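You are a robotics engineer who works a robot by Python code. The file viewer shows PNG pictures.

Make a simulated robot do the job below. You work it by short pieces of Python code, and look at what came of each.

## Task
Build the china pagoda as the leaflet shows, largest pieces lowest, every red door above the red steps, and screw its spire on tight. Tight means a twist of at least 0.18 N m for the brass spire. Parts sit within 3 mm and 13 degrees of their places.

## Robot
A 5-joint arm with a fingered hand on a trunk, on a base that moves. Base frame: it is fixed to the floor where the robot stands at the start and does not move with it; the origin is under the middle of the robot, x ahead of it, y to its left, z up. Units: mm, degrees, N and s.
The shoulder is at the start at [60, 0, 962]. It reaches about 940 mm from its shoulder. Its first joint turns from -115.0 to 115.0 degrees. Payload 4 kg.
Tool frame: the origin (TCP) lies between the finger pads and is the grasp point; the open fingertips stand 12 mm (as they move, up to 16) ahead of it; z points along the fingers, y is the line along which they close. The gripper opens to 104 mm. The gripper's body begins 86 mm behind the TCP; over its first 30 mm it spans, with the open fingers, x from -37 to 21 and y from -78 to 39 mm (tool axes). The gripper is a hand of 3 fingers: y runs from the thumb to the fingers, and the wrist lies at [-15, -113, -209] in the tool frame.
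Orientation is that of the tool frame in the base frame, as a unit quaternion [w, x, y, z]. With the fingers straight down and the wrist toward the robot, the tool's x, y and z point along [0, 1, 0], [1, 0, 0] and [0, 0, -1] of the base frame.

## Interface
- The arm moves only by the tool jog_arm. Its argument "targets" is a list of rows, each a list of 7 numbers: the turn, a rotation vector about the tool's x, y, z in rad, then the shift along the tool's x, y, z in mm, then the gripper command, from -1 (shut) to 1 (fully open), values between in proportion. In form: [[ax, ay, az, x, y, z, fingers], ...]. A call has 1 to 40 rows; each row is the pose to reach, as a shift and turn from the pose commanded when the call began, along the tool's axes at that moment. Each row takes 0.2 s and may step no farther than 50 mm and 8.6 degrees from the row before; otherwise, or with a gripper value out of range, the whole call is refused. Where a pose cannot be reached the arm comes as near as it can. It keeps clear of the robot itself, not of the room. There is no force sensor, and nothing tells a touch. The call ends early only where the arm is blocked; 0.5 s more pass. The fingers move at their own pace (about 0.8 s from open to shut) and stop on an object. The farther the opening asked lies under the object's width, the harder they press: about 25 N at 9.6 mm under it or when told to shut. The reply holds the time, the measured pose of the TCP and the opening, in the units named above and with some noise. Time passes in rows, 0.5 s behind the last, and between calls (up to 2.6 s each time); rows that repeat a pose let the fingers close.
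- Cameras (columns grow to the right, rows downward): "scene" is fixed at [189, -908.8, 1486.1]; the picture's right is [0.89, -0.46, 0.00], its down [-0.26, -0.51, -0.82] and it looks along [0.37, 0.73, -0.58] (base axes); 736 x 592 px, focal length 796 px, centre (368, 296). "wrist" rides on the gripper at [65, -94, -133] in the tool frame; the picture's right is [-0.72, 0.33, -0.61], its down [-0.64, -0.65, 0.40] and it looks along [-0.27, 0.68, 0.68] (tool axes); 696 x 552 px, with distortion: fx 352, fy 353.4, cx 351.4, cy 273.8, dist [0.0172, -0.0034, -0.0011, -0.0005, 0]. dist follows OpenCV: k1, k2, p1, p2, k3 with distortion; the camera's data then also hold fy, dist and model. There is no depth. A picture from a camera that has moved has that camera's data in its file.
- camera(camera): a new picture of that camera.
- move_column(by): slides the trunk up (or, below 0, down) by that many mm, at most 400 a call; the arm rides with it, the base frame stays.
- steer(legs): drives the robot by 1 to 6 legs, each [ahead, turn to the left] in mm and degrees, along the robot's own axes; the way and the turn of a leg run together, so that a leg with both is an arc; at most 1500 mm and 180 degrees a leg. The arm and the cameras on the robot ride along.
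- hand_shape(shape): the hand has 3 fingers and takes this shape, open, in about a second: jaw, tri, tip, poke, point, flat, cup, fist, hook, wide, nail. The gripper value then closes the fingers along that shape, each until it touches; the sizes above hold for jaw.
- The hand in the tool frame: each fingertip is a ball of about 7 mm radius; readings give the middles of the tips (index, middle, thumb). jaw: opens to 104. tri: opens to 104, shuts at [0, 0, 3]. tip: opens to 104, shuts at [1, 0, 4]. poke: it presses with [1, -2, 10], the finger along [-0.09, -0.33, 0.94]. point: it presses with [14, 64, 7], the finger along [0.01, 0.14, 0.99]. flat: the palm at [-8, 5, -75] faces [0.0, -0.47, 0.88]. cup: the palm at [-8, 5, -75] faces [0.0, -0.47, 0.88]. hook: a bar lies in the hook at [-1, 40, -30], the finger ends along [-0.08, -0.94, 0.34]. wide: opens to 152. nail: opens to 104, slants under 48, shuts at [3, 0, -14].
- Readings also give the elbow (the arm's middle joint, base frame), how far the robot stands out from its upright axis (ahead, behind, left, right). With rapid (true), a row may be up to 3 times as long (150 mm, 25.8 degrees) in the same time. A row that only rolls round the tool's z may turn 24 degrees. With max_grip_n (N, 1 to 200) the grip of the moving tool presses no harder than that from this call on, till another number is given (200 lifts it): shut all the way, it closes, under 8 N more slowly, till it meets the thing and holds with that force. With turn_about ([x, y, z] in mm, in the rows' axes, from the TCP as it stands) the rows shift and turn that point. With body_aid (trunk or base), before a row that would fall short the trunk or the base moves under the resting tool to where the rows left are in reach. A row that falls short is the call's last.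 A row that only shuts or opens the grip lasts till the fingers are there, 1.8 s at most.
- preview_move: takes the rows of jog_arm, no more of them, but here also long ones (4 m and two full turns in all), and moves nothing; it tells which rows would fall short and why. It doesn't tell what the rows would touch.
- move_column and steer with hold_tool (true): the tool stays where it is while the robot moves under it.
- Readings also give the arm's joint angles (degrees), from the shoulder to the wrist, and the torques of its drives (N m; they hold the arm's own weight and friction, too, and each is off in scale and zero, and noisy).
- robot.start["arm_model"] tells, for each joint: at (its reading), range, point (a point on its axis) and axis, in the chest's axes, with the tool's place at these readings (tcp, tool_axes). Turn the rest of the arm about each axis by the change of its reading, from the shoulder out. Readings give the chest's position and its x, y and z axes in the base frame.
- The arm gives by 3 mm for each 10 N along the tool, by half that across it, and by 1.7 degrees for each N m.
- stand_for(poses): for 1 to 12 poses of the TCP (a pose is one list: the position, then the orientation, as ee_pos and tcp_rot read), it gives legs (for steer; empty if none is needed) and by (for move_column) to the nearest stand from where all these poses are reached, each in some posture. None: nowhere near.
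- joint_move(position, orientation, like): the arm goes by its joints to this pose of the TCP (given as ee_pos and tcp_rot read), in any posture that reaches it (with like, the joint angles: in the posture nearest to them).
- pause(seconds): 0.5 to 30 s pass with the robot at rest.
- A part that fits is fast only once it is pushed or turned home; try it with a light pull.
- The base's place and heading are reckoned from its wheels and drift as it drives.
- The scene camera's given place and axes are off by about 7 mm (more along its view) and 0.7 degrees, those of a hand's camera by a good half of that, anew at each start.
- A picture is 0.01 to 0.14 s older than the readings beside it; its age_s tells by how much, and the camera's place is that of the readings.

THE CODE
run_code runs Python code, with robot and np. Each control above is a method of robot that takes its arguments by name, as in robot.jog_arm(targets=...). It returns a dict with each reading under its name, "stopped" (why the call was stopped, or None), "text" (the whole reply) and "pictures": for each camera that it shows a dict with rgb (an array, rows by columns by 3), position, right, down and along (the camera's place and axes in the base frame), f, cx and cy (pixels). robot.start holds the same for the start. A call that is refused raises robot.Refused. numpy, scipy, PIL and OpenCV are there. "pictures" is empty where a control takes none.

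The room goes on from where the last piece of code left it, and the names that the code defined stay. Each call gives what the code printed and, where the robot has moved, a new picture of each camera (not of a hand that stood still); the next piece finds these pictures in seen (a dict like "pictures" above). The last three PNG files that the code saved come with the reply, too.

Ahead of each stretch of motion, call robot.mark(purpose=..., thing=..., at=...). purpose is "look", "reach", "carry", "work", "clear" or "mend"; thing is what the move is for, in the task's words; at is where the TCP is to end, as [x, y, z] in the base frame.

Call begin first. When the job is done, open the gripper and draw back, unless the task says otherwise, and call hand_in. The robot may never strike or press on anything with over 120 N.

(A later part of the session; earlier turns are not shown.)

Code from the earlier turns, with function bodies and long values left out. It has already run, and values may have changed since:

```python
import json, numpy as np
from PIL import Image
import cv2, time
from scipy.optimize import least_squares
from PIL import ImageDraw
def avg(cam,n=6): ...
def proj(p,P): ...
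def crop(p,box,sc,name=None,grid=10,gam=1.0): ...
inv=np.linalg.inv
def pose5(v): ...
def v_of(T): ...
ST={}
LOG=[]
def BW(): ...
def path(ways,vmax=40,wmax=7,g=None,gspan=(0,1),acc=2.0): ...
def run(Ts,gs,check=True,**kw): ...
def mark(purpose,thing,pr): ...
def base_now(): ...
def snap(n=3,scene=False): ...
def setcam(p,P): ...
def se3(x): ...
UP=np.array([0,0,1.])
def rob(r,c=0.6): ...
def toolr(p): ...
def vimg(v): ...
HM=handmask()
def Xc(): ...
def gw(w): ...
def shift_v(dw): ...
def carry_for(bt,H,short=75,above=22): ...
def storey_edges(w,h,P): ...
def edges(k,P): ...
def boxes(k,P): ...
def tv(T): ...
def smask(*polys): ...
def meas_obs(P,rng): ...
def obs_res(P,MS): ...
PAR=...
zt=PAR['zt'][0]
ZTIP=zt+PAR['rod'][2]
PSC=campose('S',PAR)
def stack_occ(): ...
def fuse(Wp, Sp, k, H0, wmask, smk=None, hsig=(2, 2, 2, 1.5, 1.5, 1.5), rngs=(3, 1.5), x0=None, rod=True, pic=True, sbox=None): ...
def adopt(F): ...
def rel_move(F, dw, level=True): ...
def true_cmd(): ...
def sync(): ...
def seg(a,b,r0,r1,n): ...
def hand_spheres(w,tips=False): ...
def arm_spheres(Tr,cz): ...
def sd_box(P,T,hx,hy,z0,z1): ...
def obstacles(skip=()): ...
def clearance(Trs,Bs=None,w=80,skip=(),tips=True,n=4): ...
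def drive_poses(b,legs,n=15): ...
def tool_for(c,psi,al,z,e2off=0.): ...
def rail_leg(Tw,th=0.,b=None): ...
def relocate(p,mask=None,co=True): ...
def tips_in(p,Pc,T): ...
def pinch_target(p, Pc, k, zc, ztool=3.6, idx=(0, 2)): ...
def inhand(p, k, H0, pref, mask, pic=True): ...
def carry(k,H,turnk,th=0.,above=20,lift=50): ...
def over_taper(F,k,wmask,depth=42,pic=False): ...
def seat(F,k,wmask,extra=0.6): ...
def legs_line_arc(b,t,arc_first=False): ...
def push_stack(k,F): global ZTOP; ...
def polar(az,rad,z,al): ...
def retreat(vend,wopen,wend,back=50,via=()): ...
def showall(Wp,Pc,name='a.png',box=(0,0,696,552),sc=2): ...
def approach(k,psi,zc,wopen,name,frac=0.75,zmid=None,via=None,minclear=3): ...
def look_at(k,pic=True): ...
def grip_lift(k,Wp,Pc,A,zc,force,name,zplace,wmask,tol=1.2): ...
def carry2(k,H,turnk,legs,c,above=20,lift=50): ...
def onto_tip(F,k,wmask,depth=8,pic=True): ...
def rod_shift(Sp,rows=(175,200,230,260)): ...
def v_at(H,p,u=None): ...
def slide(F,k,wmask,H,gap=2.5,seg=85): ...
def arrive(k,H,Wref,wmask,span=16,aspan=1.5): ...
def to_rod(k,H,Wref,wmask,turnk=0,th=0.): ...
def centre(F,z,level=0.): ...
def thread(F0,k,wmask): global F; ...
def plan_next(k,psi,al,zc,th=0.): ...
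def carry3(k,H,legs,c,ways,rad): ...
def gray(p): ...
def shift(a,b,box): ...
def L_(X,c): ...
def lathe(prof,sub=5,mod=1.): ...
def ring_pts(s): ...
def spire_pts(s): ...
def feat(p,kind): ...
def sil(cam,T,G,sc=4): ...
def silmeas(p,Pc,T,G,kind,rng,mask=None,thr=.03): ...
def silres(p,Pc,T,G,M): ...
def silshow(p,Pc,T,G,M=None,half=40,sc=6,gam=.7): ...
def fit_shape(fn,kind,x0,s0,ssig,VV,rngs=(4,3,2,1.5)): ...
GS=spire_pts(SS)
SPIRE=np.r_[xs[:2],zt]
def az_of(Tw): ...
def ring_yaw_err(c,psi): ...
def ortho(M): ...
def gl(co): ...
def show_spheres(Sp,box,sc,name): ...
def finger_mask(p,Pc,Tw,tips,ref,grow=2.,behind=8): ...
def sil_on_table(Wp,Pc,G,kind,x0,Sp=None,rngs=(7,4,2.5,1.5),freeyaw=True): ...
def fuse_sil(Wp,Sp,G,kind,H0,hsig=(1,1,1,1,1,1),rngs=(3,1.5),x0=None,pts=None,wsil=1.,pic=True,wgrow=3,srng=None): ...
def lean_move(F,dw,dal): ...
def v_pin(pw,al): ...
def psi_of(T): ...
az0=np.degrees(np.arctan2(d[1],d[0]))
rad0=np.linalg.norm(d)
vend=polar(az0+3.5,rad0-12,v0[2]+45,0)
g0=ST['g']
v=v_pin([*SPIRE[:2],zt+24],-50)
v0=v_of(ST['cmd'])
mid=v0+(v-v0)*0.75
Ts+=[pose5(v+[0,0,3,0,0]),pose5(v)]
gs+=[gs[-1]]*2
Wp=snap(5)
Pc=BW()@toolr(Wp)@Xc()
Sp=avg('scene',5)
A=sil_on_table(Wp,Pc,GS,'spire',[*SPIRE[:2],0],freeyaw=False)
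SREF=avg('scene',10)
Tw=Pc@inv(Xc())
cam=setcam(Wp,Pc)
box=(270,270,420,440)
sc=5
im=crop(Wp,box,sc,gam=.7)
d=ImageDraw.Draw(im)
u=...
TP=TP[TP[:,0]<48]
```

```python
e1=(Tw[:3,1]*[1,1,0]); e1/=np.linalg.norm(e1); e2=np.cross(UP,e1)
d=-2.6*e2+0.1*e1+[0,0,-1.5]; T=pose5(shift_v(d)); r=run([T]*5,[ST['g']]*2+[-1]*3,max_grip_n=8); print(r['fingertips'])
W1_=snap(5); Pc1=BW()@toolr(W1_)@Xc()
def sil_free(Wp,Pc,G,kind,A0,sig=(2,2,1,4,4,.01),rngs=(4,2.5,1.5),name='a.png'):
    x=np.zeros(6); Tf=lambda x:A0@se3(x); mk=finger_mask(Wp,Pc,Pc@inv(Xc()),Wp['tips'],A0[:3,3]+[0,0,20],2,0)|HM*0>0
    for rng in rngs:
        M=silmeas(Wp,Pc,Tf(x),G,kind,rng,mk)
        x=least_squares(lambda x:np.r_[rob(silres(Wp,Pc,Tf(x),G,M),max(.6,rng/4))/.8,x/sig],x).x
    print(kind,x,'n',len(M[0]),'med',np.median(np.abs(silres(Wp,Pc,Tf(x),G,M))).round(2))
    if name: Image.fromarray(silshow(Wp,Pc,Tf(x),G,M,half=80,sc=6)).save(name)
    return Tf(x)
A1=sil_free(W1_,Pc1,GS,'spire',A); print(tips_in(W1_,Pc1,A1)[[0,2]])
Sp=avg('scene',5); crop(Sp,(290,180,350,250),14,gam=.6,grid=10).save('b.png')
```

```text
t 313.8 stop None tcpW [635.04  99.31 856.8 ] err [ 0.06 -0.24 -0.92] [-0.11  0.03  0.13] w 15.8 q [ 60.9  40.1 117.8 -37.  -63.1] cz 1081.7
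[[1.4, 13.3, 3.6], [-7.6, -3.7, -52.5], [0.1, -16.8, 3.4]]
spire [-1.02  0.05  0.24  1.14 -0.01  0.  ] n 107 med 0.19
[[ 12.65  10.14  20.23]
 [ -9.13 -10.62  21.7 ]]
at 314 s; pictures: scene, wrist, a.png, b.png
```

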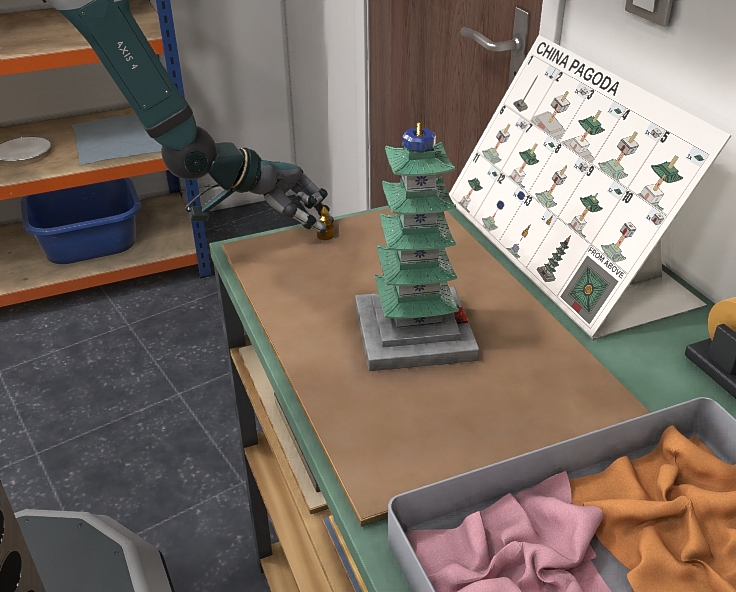

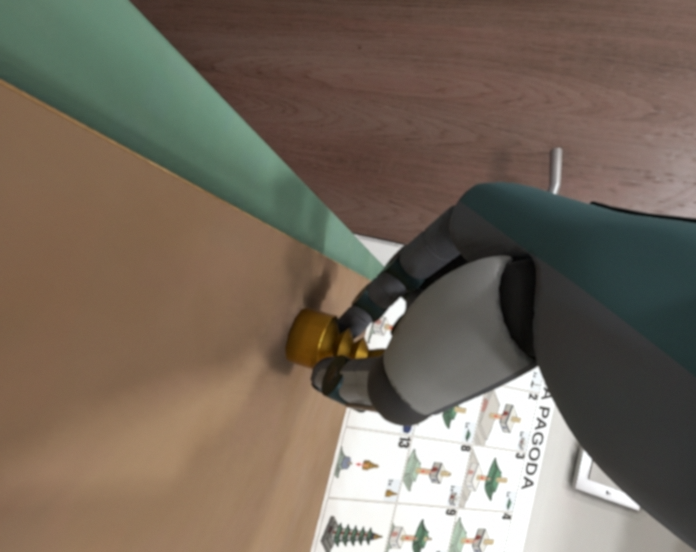

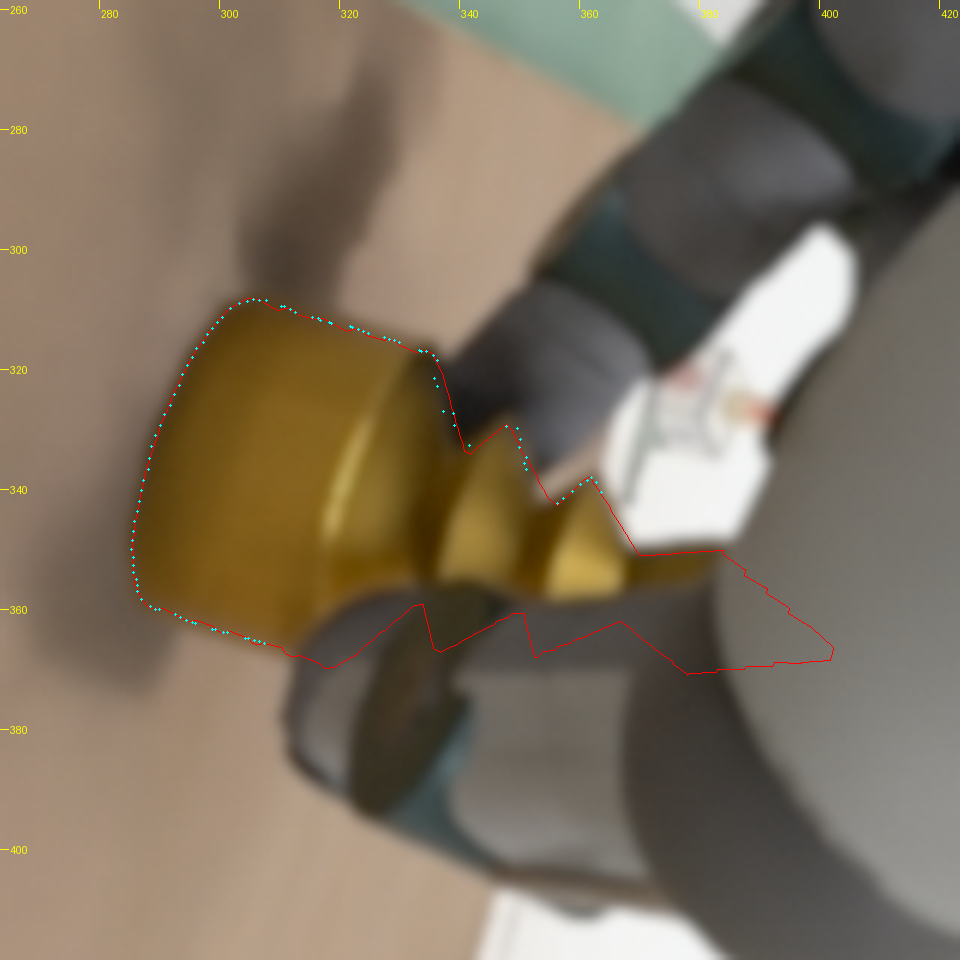

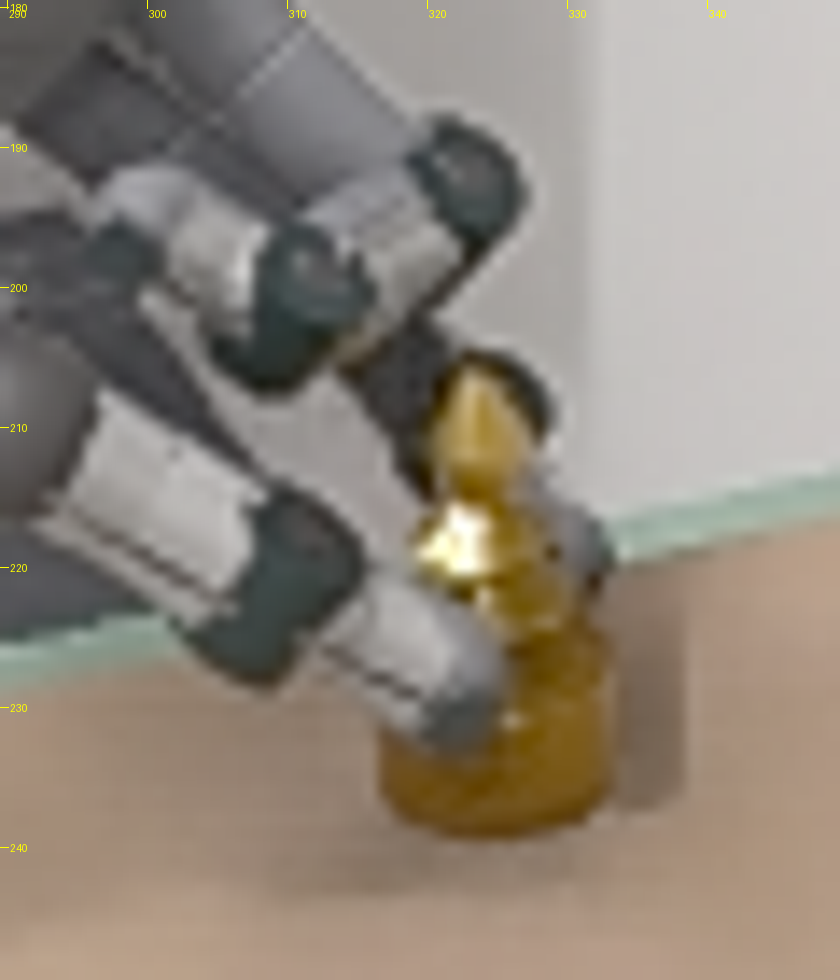

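```python
H0=inv(Pc1@inv(Xc()))@A1
robot.mark(purpose='carry',thing='brass spire',at=[630,-183,1148])
Ts,gs=path([shift_v([0,0,15])],vmax=5); r=run(Ts,gs); print(r['fingertips'])
W2_=snap(5); Pc2=BW()@toolr(W2_)@Xc(); A2=sil_free(W2_,Pc2,GS,'spire',Pc2@inv(Xc())@H0,sig=(2,2,2,4,4,.01)); print(tips_in(W2_,Pc2,A2)[[0,2]],np.degrees(A2[:2,2]))
Sp=avg('scene',5); crop(Sp,(290,172,350,242),14,gam=.6,grid=10).save('b.png')
```

```text
t 315.3 stop None tcpW [634.56  99.55 872.  ] err [-0.05  0.26 -0.72] [ 0.04 -0.07 -0.05] w 15.1 q [ 61.   37.8 118.3 -35.2 -63.1] cz 1081.7
[[0.4, 12.5, 4.6], [-8.4, -3.1, -57.9], [0.5, -15.5, 3.5]]
spire [ 1.56 -0.32 -0.26 -2.06 -1.97 -0.  ] n 102 med 0.23
[[ 12.15   8.15  20.54]
 [ -9.11 -10.08  21.56]] [-1.9   1.01]
at 315 s; pictures: scene, wrist, a.png, b.png
```

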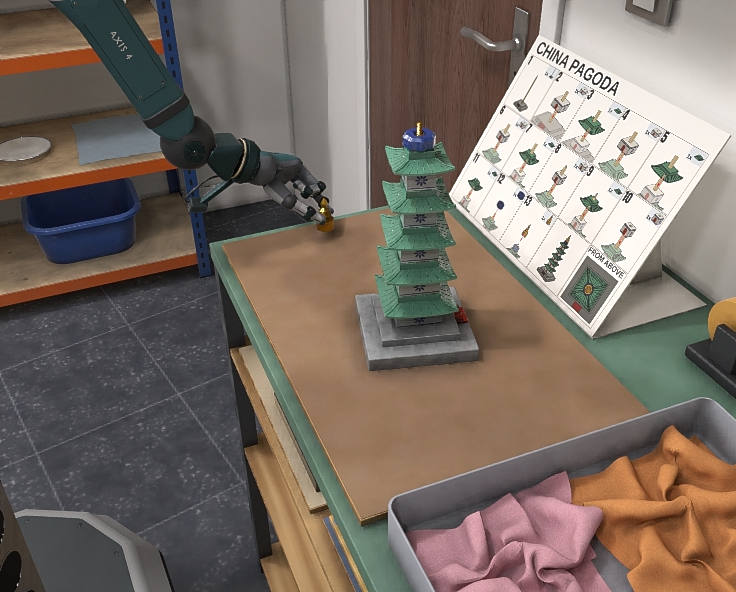

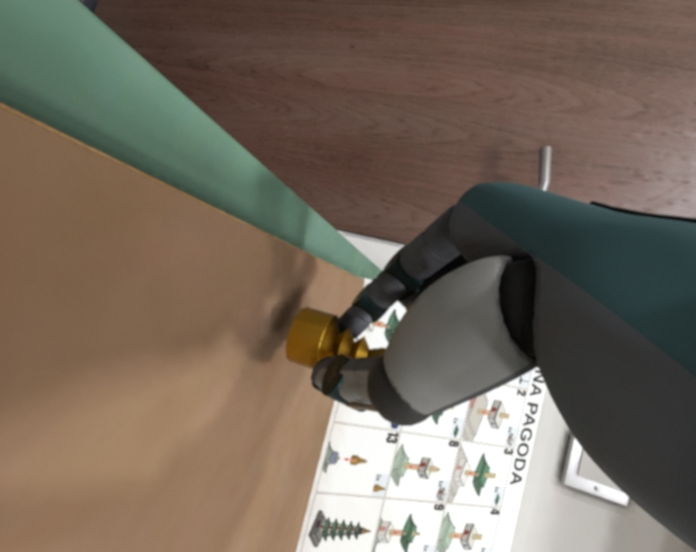

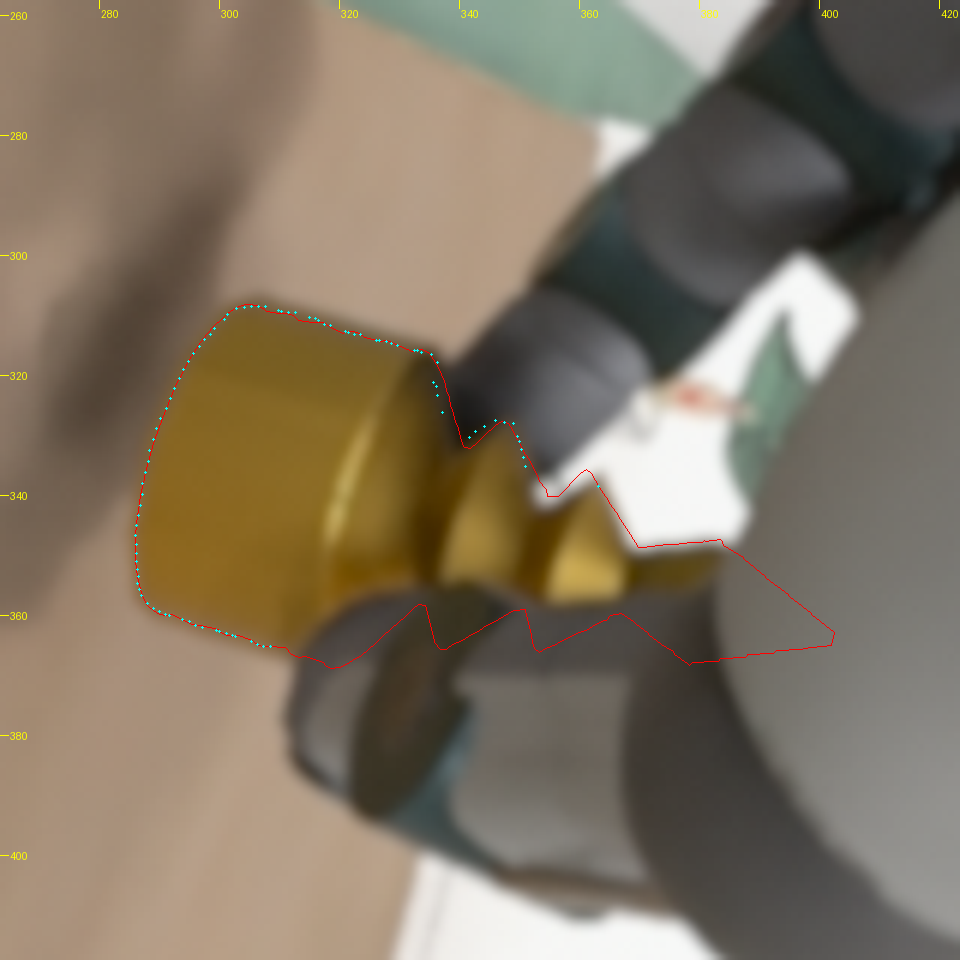

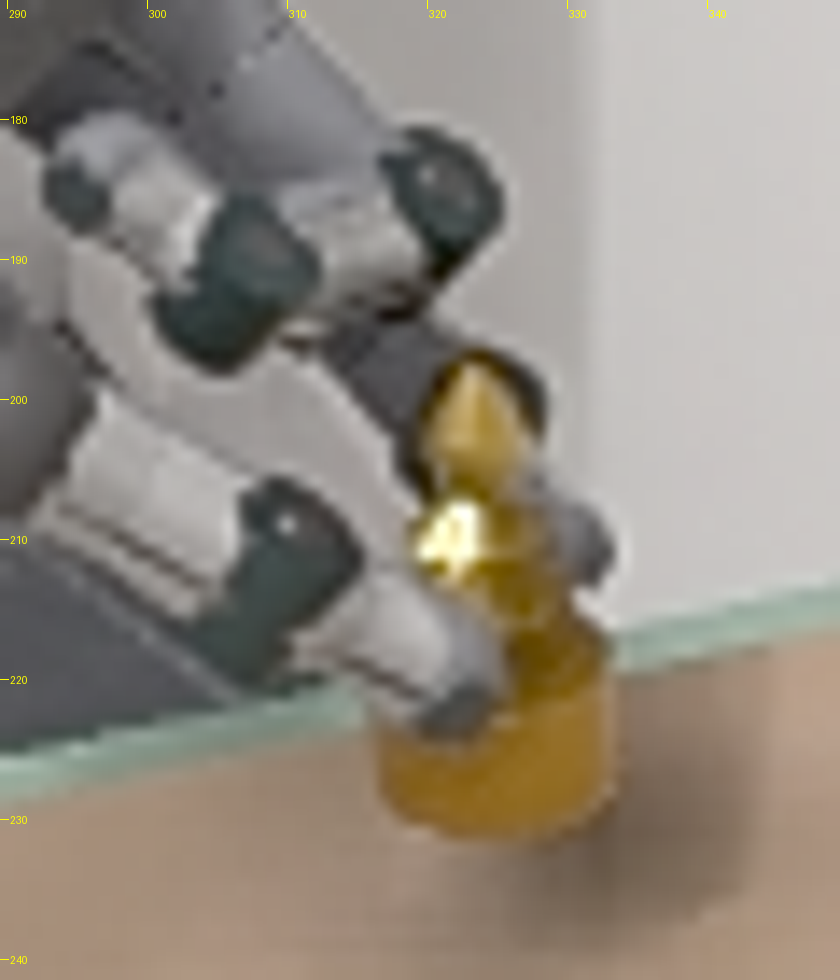

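```python
H2=inv(Pc2@inv(Xc()))@A2; HELD=H0@se3(np.array([1.56,-.32,-.26,-2.06,-1.97,0])*.4); print(np.degrees((BW()@ST['T']@HELD)[:2,2]))
c=base_now(); vc=carry_for(c,HELD,short=0,above=11); v0=v_of(ST['cmd'])
m2=v0+(vc-v0)*0.25; m2[2]=1085; m3=v0+(vc-v0)*0.72; m3[2]=vc[2]+6
Ts,gs=path([v0+[0,0,60,0,0],m2,m3,vc],vmax=34,acc=2.5); assert clearance(Ts[2:],w=20,skip=('spire',))>10
pc=np.array([(BW()@T@HELD)[:3,3] for T in Ts]); dd=np.linalg.norm(pc[:,:2]-PAR['base'][:2],axis=1); print(np.c_[pc,dd].round(0).tolist()); assert dd[pc[:,2]<ZTIP+8].min()>75
w0=ST['r']['width']; r=run(Ts,gs); assert abs(r['width']-w0)<2.5
Wp=snap(5); Sp=avg('scene',6); F=fuse_sil(Wp,Sp,GS,'spire',HELD,hsig=(1.5,1.5,1,2,2,.01),rngs=(4,2.5,1.5),wgrow=2)
```

```text
[-0.72 -0.12]
clear [('rod', 21.2, 14, 43), ('ring', 34.0, 14, 43), ('R5', 50.0, 14, 43), ('S5', 70.3, 14, 43)] reach 550
[[634.0, 97.0, 858.0, 280.0], [634.0, 97.0, 877.0, 280.0], [634.0, 97.0, 905.0, 280.0], [634.0, 94.0, 937.0, 277.0], [634.0, 84.0, 968.0, 267.0], [633.0, 70.0, 998.0, 254.0], [633.0, 54.0, 1026.0, 237.0], [633.0, 34.0, 1052.0, 218.0], [633.0, 13.0, 1077.0, 196.0], [632.0, -10.0, 1099.0, 173.0], [632.0, -36.0, 1119.0, 147.0], [632.0, -64.0, 1135.0, 119.0], [631.0, -95.0, 1144.0, 88.0], [631.0, -128.0, 1145.0, 55.0], [631.0, -156.0, 1143.0, 28.0], [630.0, -174.0, 1141.0, 9.0], [630.0, -183.0, 1139.0, 0.0]]
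t 319.2 stop None tcpW [ 632.52 -179.03 1162.2 ] err [ 2.09  0.09 -0.6 ] [-0.21 -0.13  0.12] w 15.4 q [ 85.2  20.1  88.4  12.9 -63.5] cz 1082.8
base [ 0.26 98.7  58.5 ] n 288 98 54 dH [-0.06  0.28  0.91  0.27 -1.08  0.  ] | off [0.41 1.31] z 1139.18 tilt [-1.07  0.08] yaw -3.83
at 319 s; pictures: scene, wrist, a.png, b.png
```

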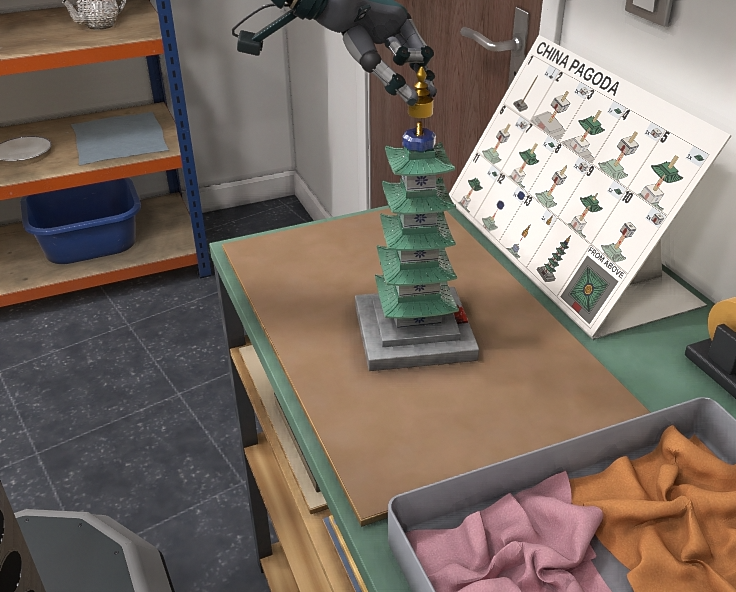

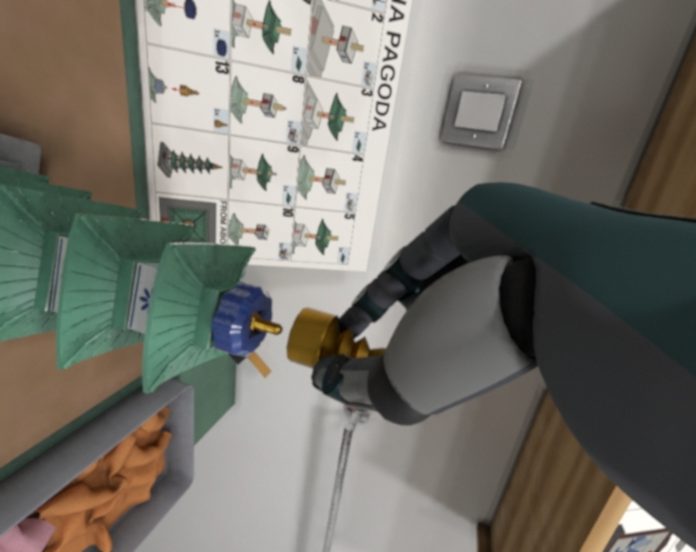

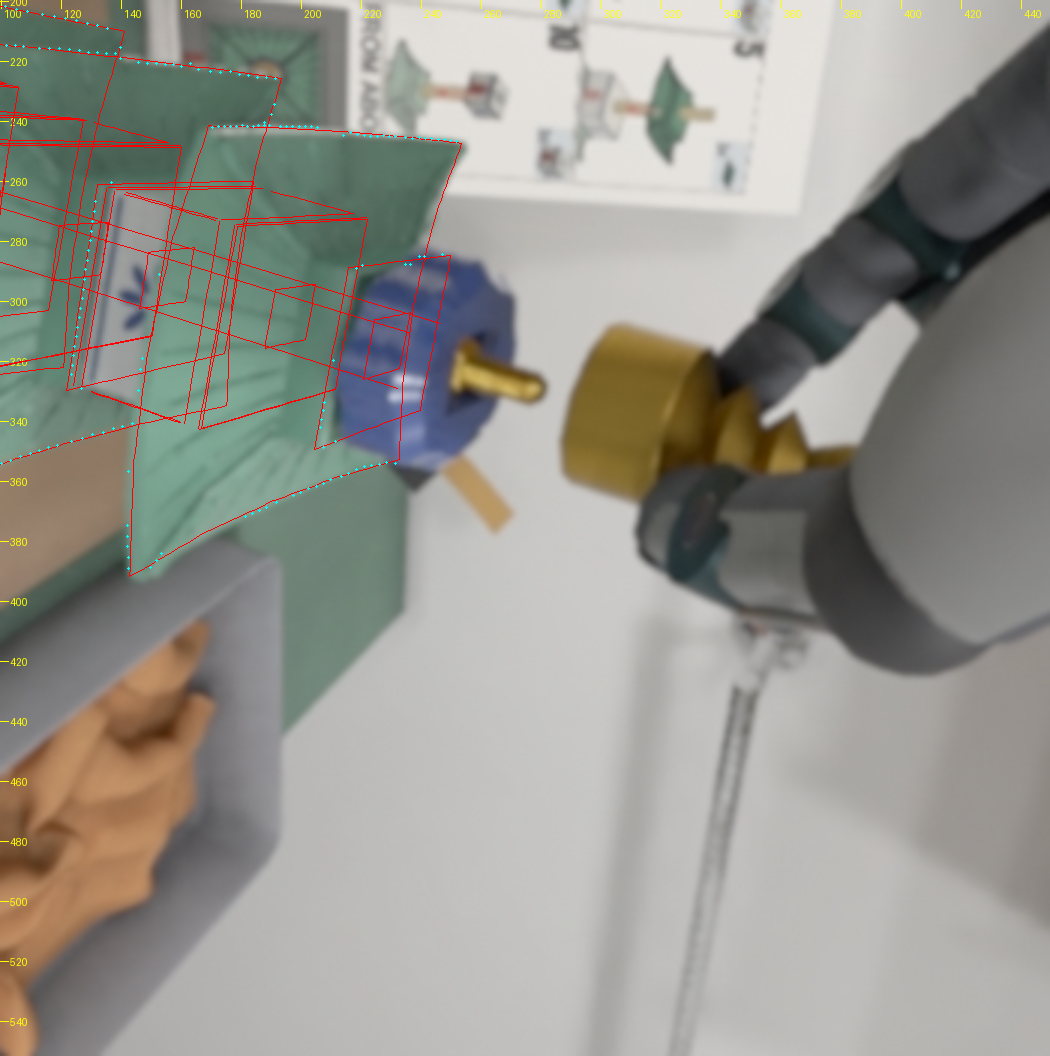

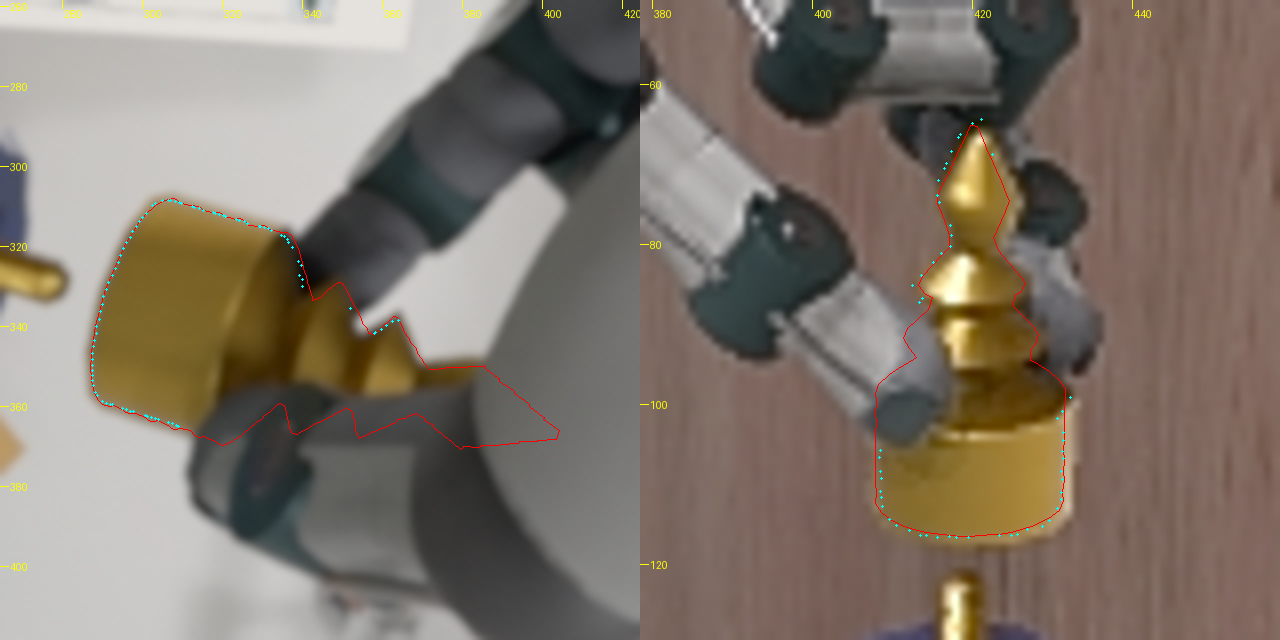

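```python
def side(p,Pc,z0=1100,z1=1195,half=25,sc=10):
    cam=setcam(p,Pc); c=PAR['base'][:2]; dv=c-Pc[:2,3]; dv/=np.linalg.norm(dv); rt=np.array([dv[1],-dv[0]])
    s_=(np.arange(2*half*sc)+.5)/sc-half; z=z1-(np.arange(int((z1-z0)*sc))+.5)/sc; S_,Z_=np.meshgrid(s_,z)
    uv=proj(cam,np.c_[c+S_.reshape(-1,1)*rt,Z_.ravel()]).astype(np.float32).reshape(*S_.shape,2)
    return dict(im=cv2.remap(np.asarray(p['rgb'],np.float32),uv[...,0],uv[...,1],cv2.INTER_CUBIC),s=s_,z=z,rt=rt,sc=sc)
def side_im(V,gam=.7,lines=()):
    im=Image.fromarray((255*(V['im'].clip(0,255)/255)**gam).astype(np.uint8)); d=ImageDraw.Draw(im); sc=V['sc']
    for z in range(1100,1200,5):
        y=(V['z'][0]-z)*sc; d.line([(0,y),(12,y)],fill=(255,255,0)); d.text((14,y-5),str(z),fill=(255,255,0))
        for s_ in (-13,0,13): x=(s_-V['s'][0])*sc; d.ellipse([x-1.5,y-1.5,x+1.5,y+1.5],fill=(255,0,0))
    return np.array(im)
def band(V,za,zb,half,c0=0.,rng=2.2):
    P=V['im'][(V['z']>za)&(V['z']<zb)].mean(0); g=np.linalg.norm(np.gradient(P,axis=0),axis=1); out=[]
    for sg in (-1,1):
        # half-way between the outside colour and the colour just inside, along their difference
        m=np.abs(V['s']-(c0+sg*half))<rng; j=np.where(m)[0][g[m].argmax()]; w=g[j-6:j+7]**3; out.append((V['s'][j-6:j+7]*w).sum()/w.sum())
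    return np.round([out[0],out[1],np.mean(out)],2)
def views(F,Wp,Sp): return side(Wp,F['Tw']@Xc()),side(Sp,PSC)
VW,VS=views(F,Wp,Sp); Image.fromarray(np.hstack([side_im(VW),side_im(VS)])).save('a.png')
for V in (VW,VS): print(V['rt'],'tip',band(V,1123.5,1126.5,2.8,rng=1.6),'drum',band(V,1140,1146,13))
```

```text
[-0.62 -0.78] tip [-2.76  2.6  -0.08] drum [-14.73  12.21  -1.26]
[ 0.85 -0.52] tip [-1.04  2.43  0.69] drum [-12.6   13.73   0.57]
at 319 s; pictures: a.png
```

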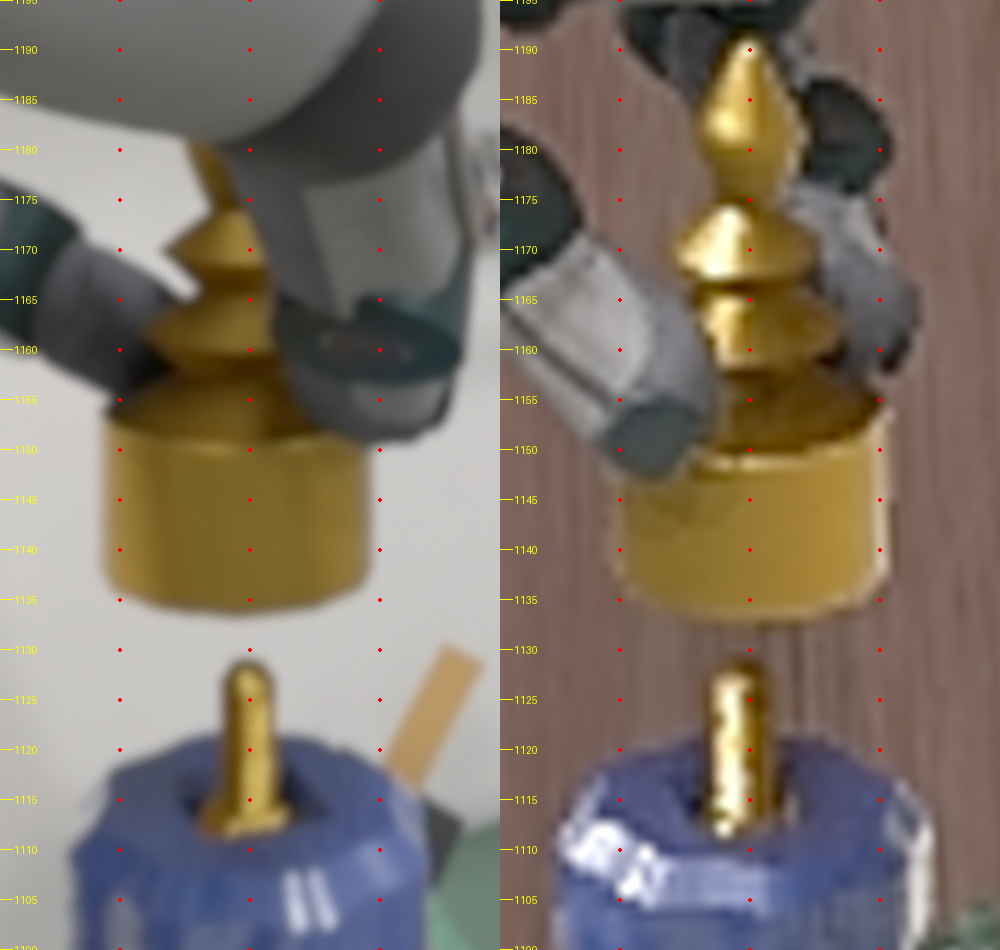

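```python
adopt(F); TIPS_S=-0.65
def meas(F,za,zb,pic=True,H=None):
    Wp=snap(5); Sp=avg('scene',6); x,Pc,MM=None,None,None
    G=fuse_sil(Wp,Sp,GS,'spire',F['H'] if H is None else H,hsig=(1,1,1,1.5,1.5,.01),rngs=(2.5,1.5),wgrow=2,pic=False)
    VW,VS=views(G,Wp,Sp); Image.fromarray(np.hstack([side_im(VW),side_im(VS)])).save('a.png')
    print('W tip',band(VW,1118.5,1122,2.8,rng=1.6),'drum',band(VW,za,zb,13),'| S drum',band(VS,za,zb,13.5,rng=1.5)); G['VW']=VW; G['VS']=VS; G['W']=Wp; G['S']=Sp; return G
v1=shift_v([-1.3,-0.45,-3]); v2=shift_v([-1.3,-0.45,-6.5]); v3=shift_v([-1.3,-0.45,-8])
r=run([pose5(v1),pose5(v2),pose5(v3)],[-1]*3); T_FREE=r['joint torques']; print(T_FREE)
F=meas(F,1132,1138)
```

```text
t 320.1 stop None tcpW [ 631.6  -181.89 1155.8 ] err [ 0.8 -0.7  1. ] [-0.14 -0.1  -0.01] w 15.4 q [ 85.4  20.2  89.3  12.  -63.6] cz 1082.8
[0.35, -16.17, 1.44, -8.71, -0.12, -1.0, 0.0]
base [  2.02 100.68  58.34] n 292 94 56 dH [-0.19  0.1   0.1   0.35 -0.3   0.  ] | off [-0.77  0.28] z 1132.85 tilt [-1.22 -0.23] yaw -4.12
W tip [-2.81  2.2  -0.3 ] drum [-13.2   13.78   0.29] | S drum [-14.8   12.98  -0.91]
at 320 s; pictures: scene, wrist, a.png
```

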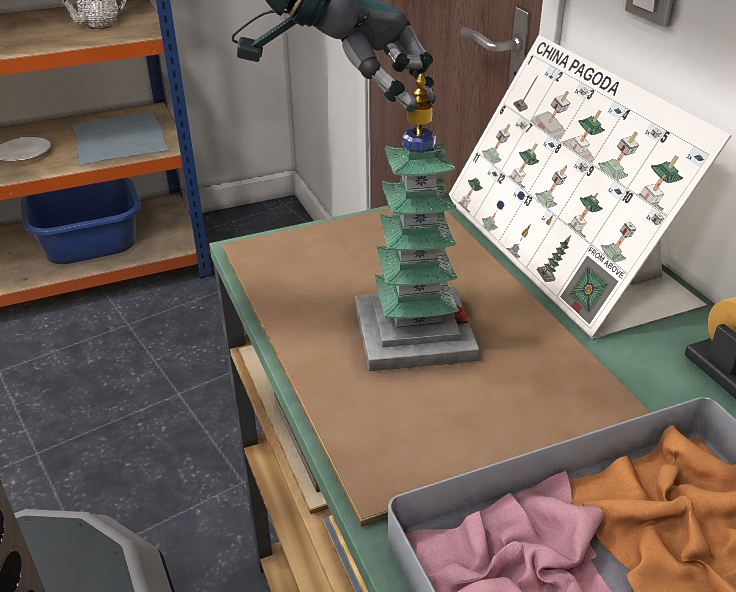

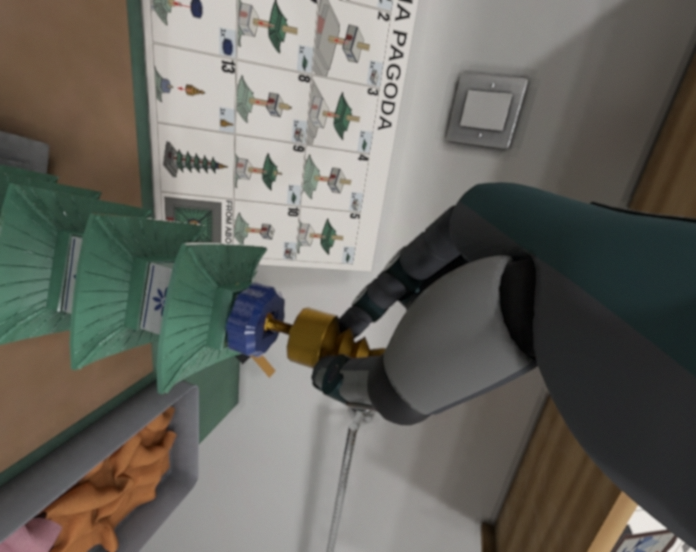

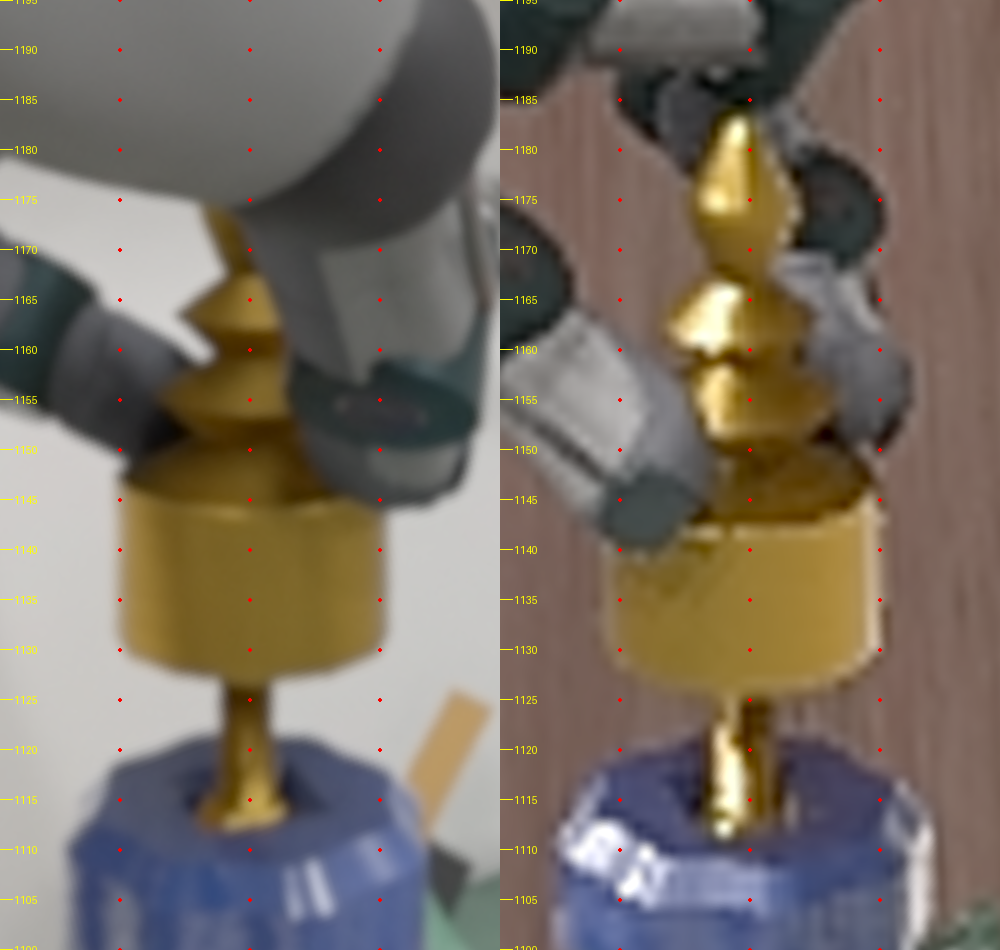

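```python
adopt(F)
r=run([pose5(shift_v([.45,.3,-dz])) for dz in (1.5,3,4.5,6)],[-1]*4); print(T_FREE,r['joint torques'])
F=meas(F,1127,1133)
```

```text
t 321.2 stop None tcpW [ 633.15 -182.53 1149.1 ] err [-0.31 -1.35  0.3 ] [-0.1  -0.1   0.02] w 15.4 q [ 85.3  20.7  89.9  10.9 -63.6] cz 1082.8
[0.35, -16.17, 1.44, -8.71, -0.12, -1.0, 0.0] [0.09, -16.48, 1.25, -8.39, -0.13, -0.98, -0.04]
base [ 0.93 99.39 58.53] n 244 95 53 dH [ 0.24 -0.06 -0.65  0.39 -0.11  0.  ] | off [0.25 0.11] z 1125.56 tilt [-1.79 -0.41] yaw -3.94
W tip [-2.83  2.79 -0.02] drum [-13.6   13.26  -0.17] | S drum [-12.3   14.18   0.94]
at 321 s; pictures: scene, wrist, a.png
```

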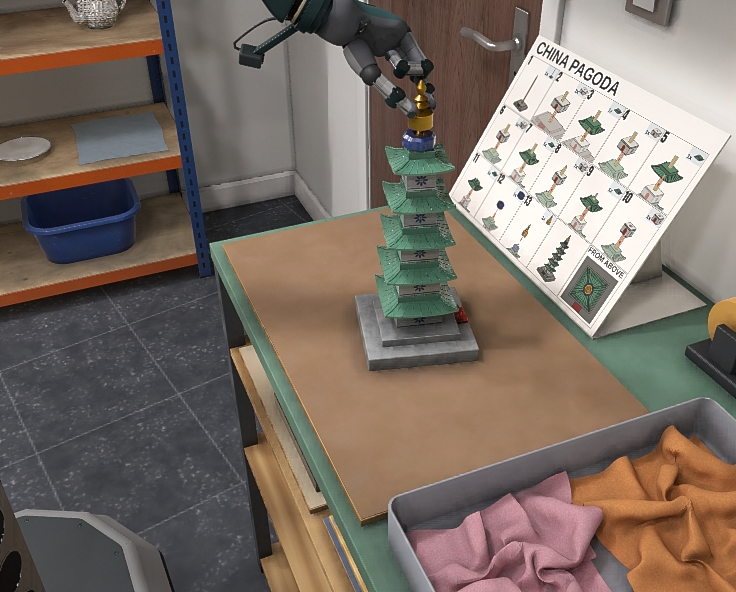

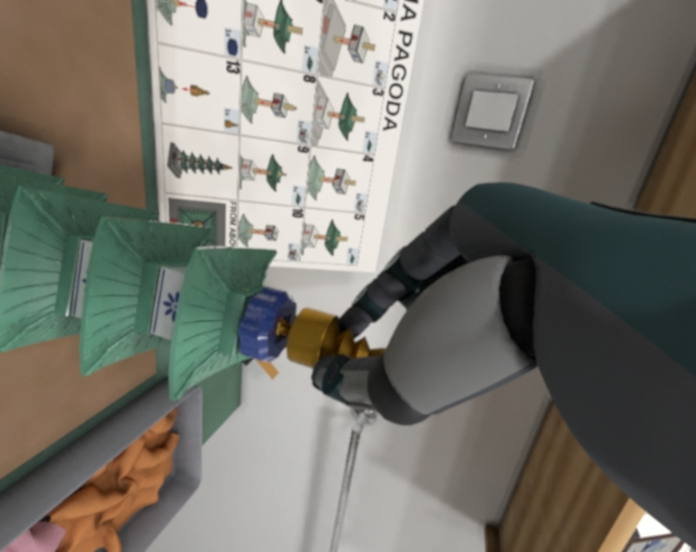

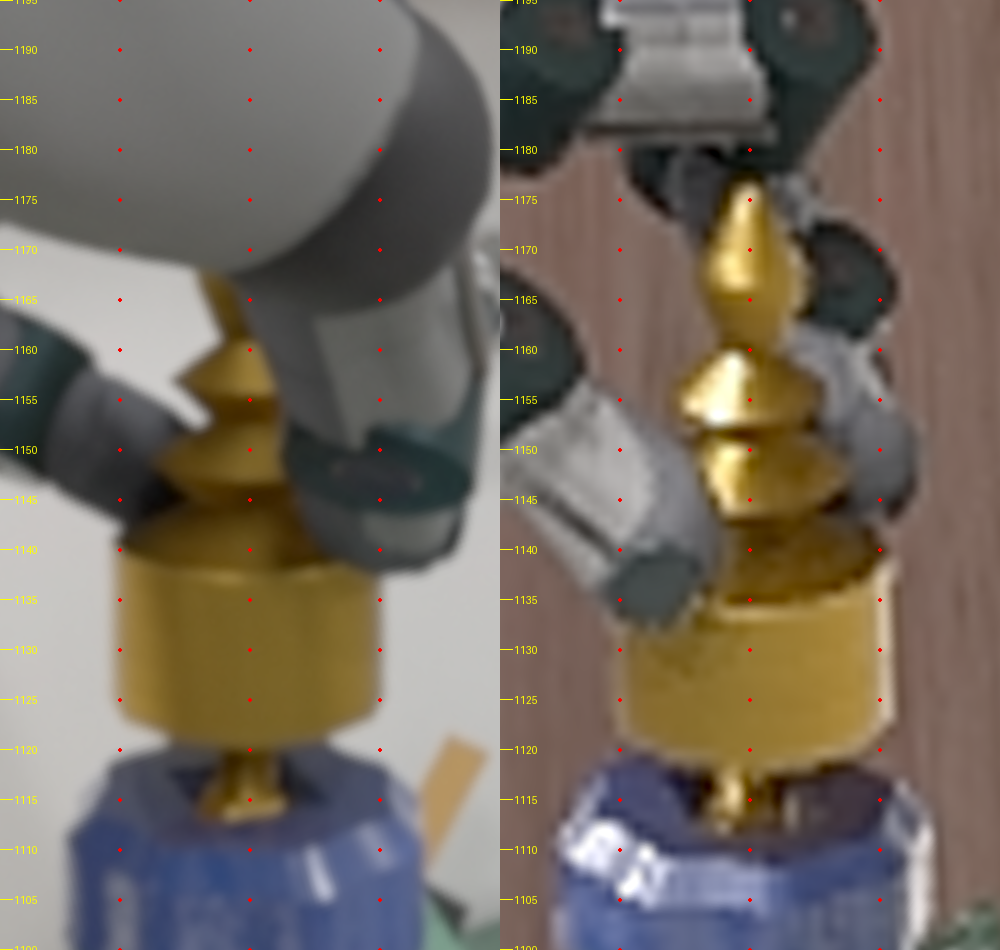

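```python
adopt(F)
r=run([pose5(shift_v([-.6,.35,-dz])) for dz in (1.3,2.7,4)],[-1]*3); print(T_FREE,r['joint torques'])
F=meas(F,1124,1130)
```

```text
t 322.0 stop None tcpW [ 631.63 -181.04 1145.8 ] err [-0.47 -0.66  1.  ] [-0.13 -0.22  0.11] w 15.3 q [ 85.3  20.5  90.6  10.3 -63.6] cz 1082.8
[0.35, -16.17, 1.44, -8.71, -0.12, -1.0, 0.0] [-0.03, -16.11, 1.44, -8.02, -0.14, -0.83, 0.01]
base [  2.88 104.64  58.06] n 287 85 54 dH [ 0.54 -0.09 -0.16 -0.34 -1.15 -0.  ] | off [-0.55  0.95] z 1122.63 tilt [-2.7   0.42] yaw -4.36
W tip [-0.93  4.39  1.73] drum [-13.82  13.22  -0.3 ] | S drum [-13.33  13.19  -0.07]
at 322 s; pictures: scene, wrist, a.png
```

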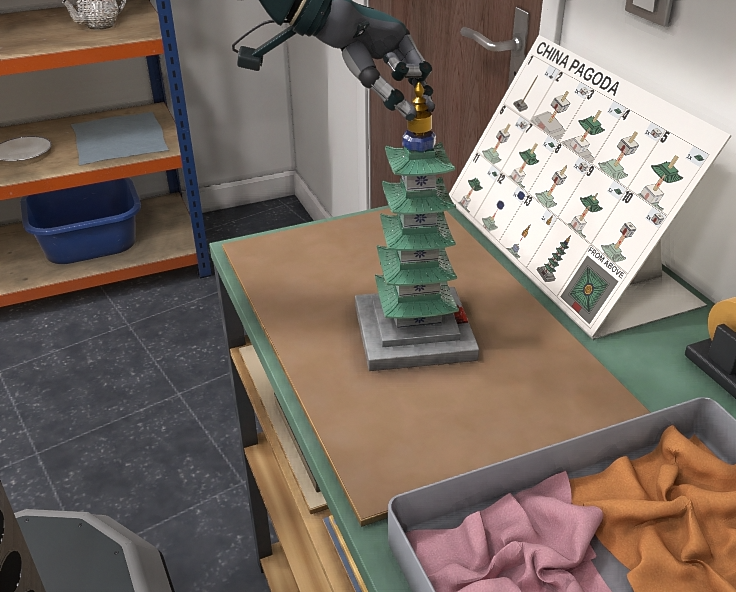

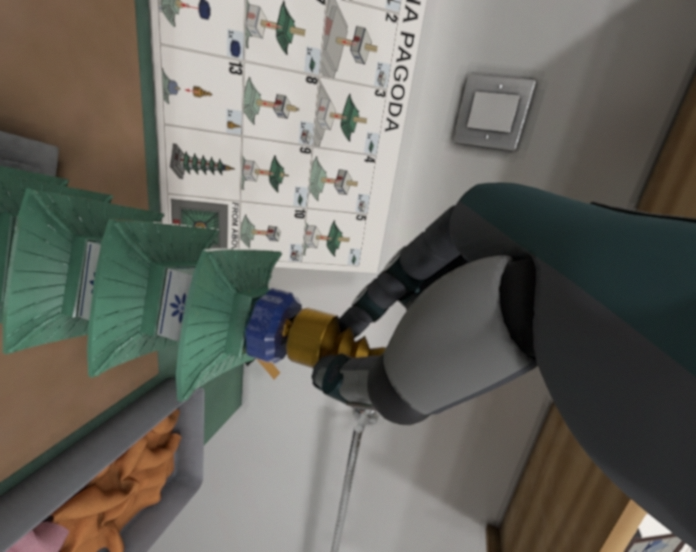

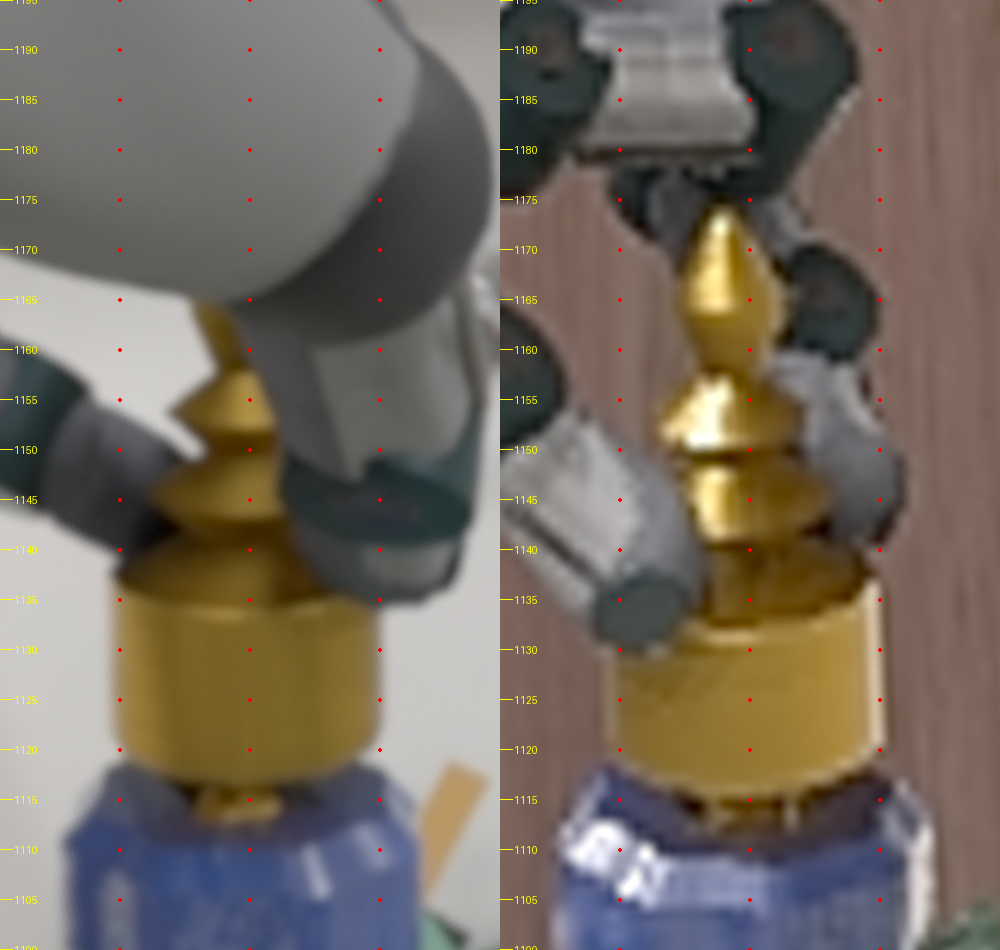

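```python
adopt(F); Zs=[]
r=run([pose5(shift_v([.8,-.55,-dz])) for dz in (0.6,2.2)],[-1]*2); print(T_FREE,r['joint torques'])
F=meas(F,1123,1129)
```

```text
t 322.7 stop None tcpW [ 631.7  -181.99 1141.6 ] err [-1.15 -0.87 -1.  ] [-0.11 -0.1   0.02] w 15.1 q [ 85.4  20.9  90.5  10.1 -63.6] cz 1082.8
[0.35, -16.17, 1.44, -8.71, -0.12, -1.0, 0.0] [1.03, -16.59, 1.31, -8.12, -0.13, -0.84, -0.04]
base [-1.27 96.54 58.84] n 308 81 42 dH [ 0.71  0.18 -1.07 -0.03 -0.26  0.  ] | off [0.43 0.14] z 1117.19 tilt [-3.09  0.68] yaw -3.59
W tip [-1.38  4.58  1.6 ] drum [-13.65  13.28  -0.18] | S drum [-14.62  14.15  -0.23]
at 323 s; pictures: scene, wrist, a.png
```

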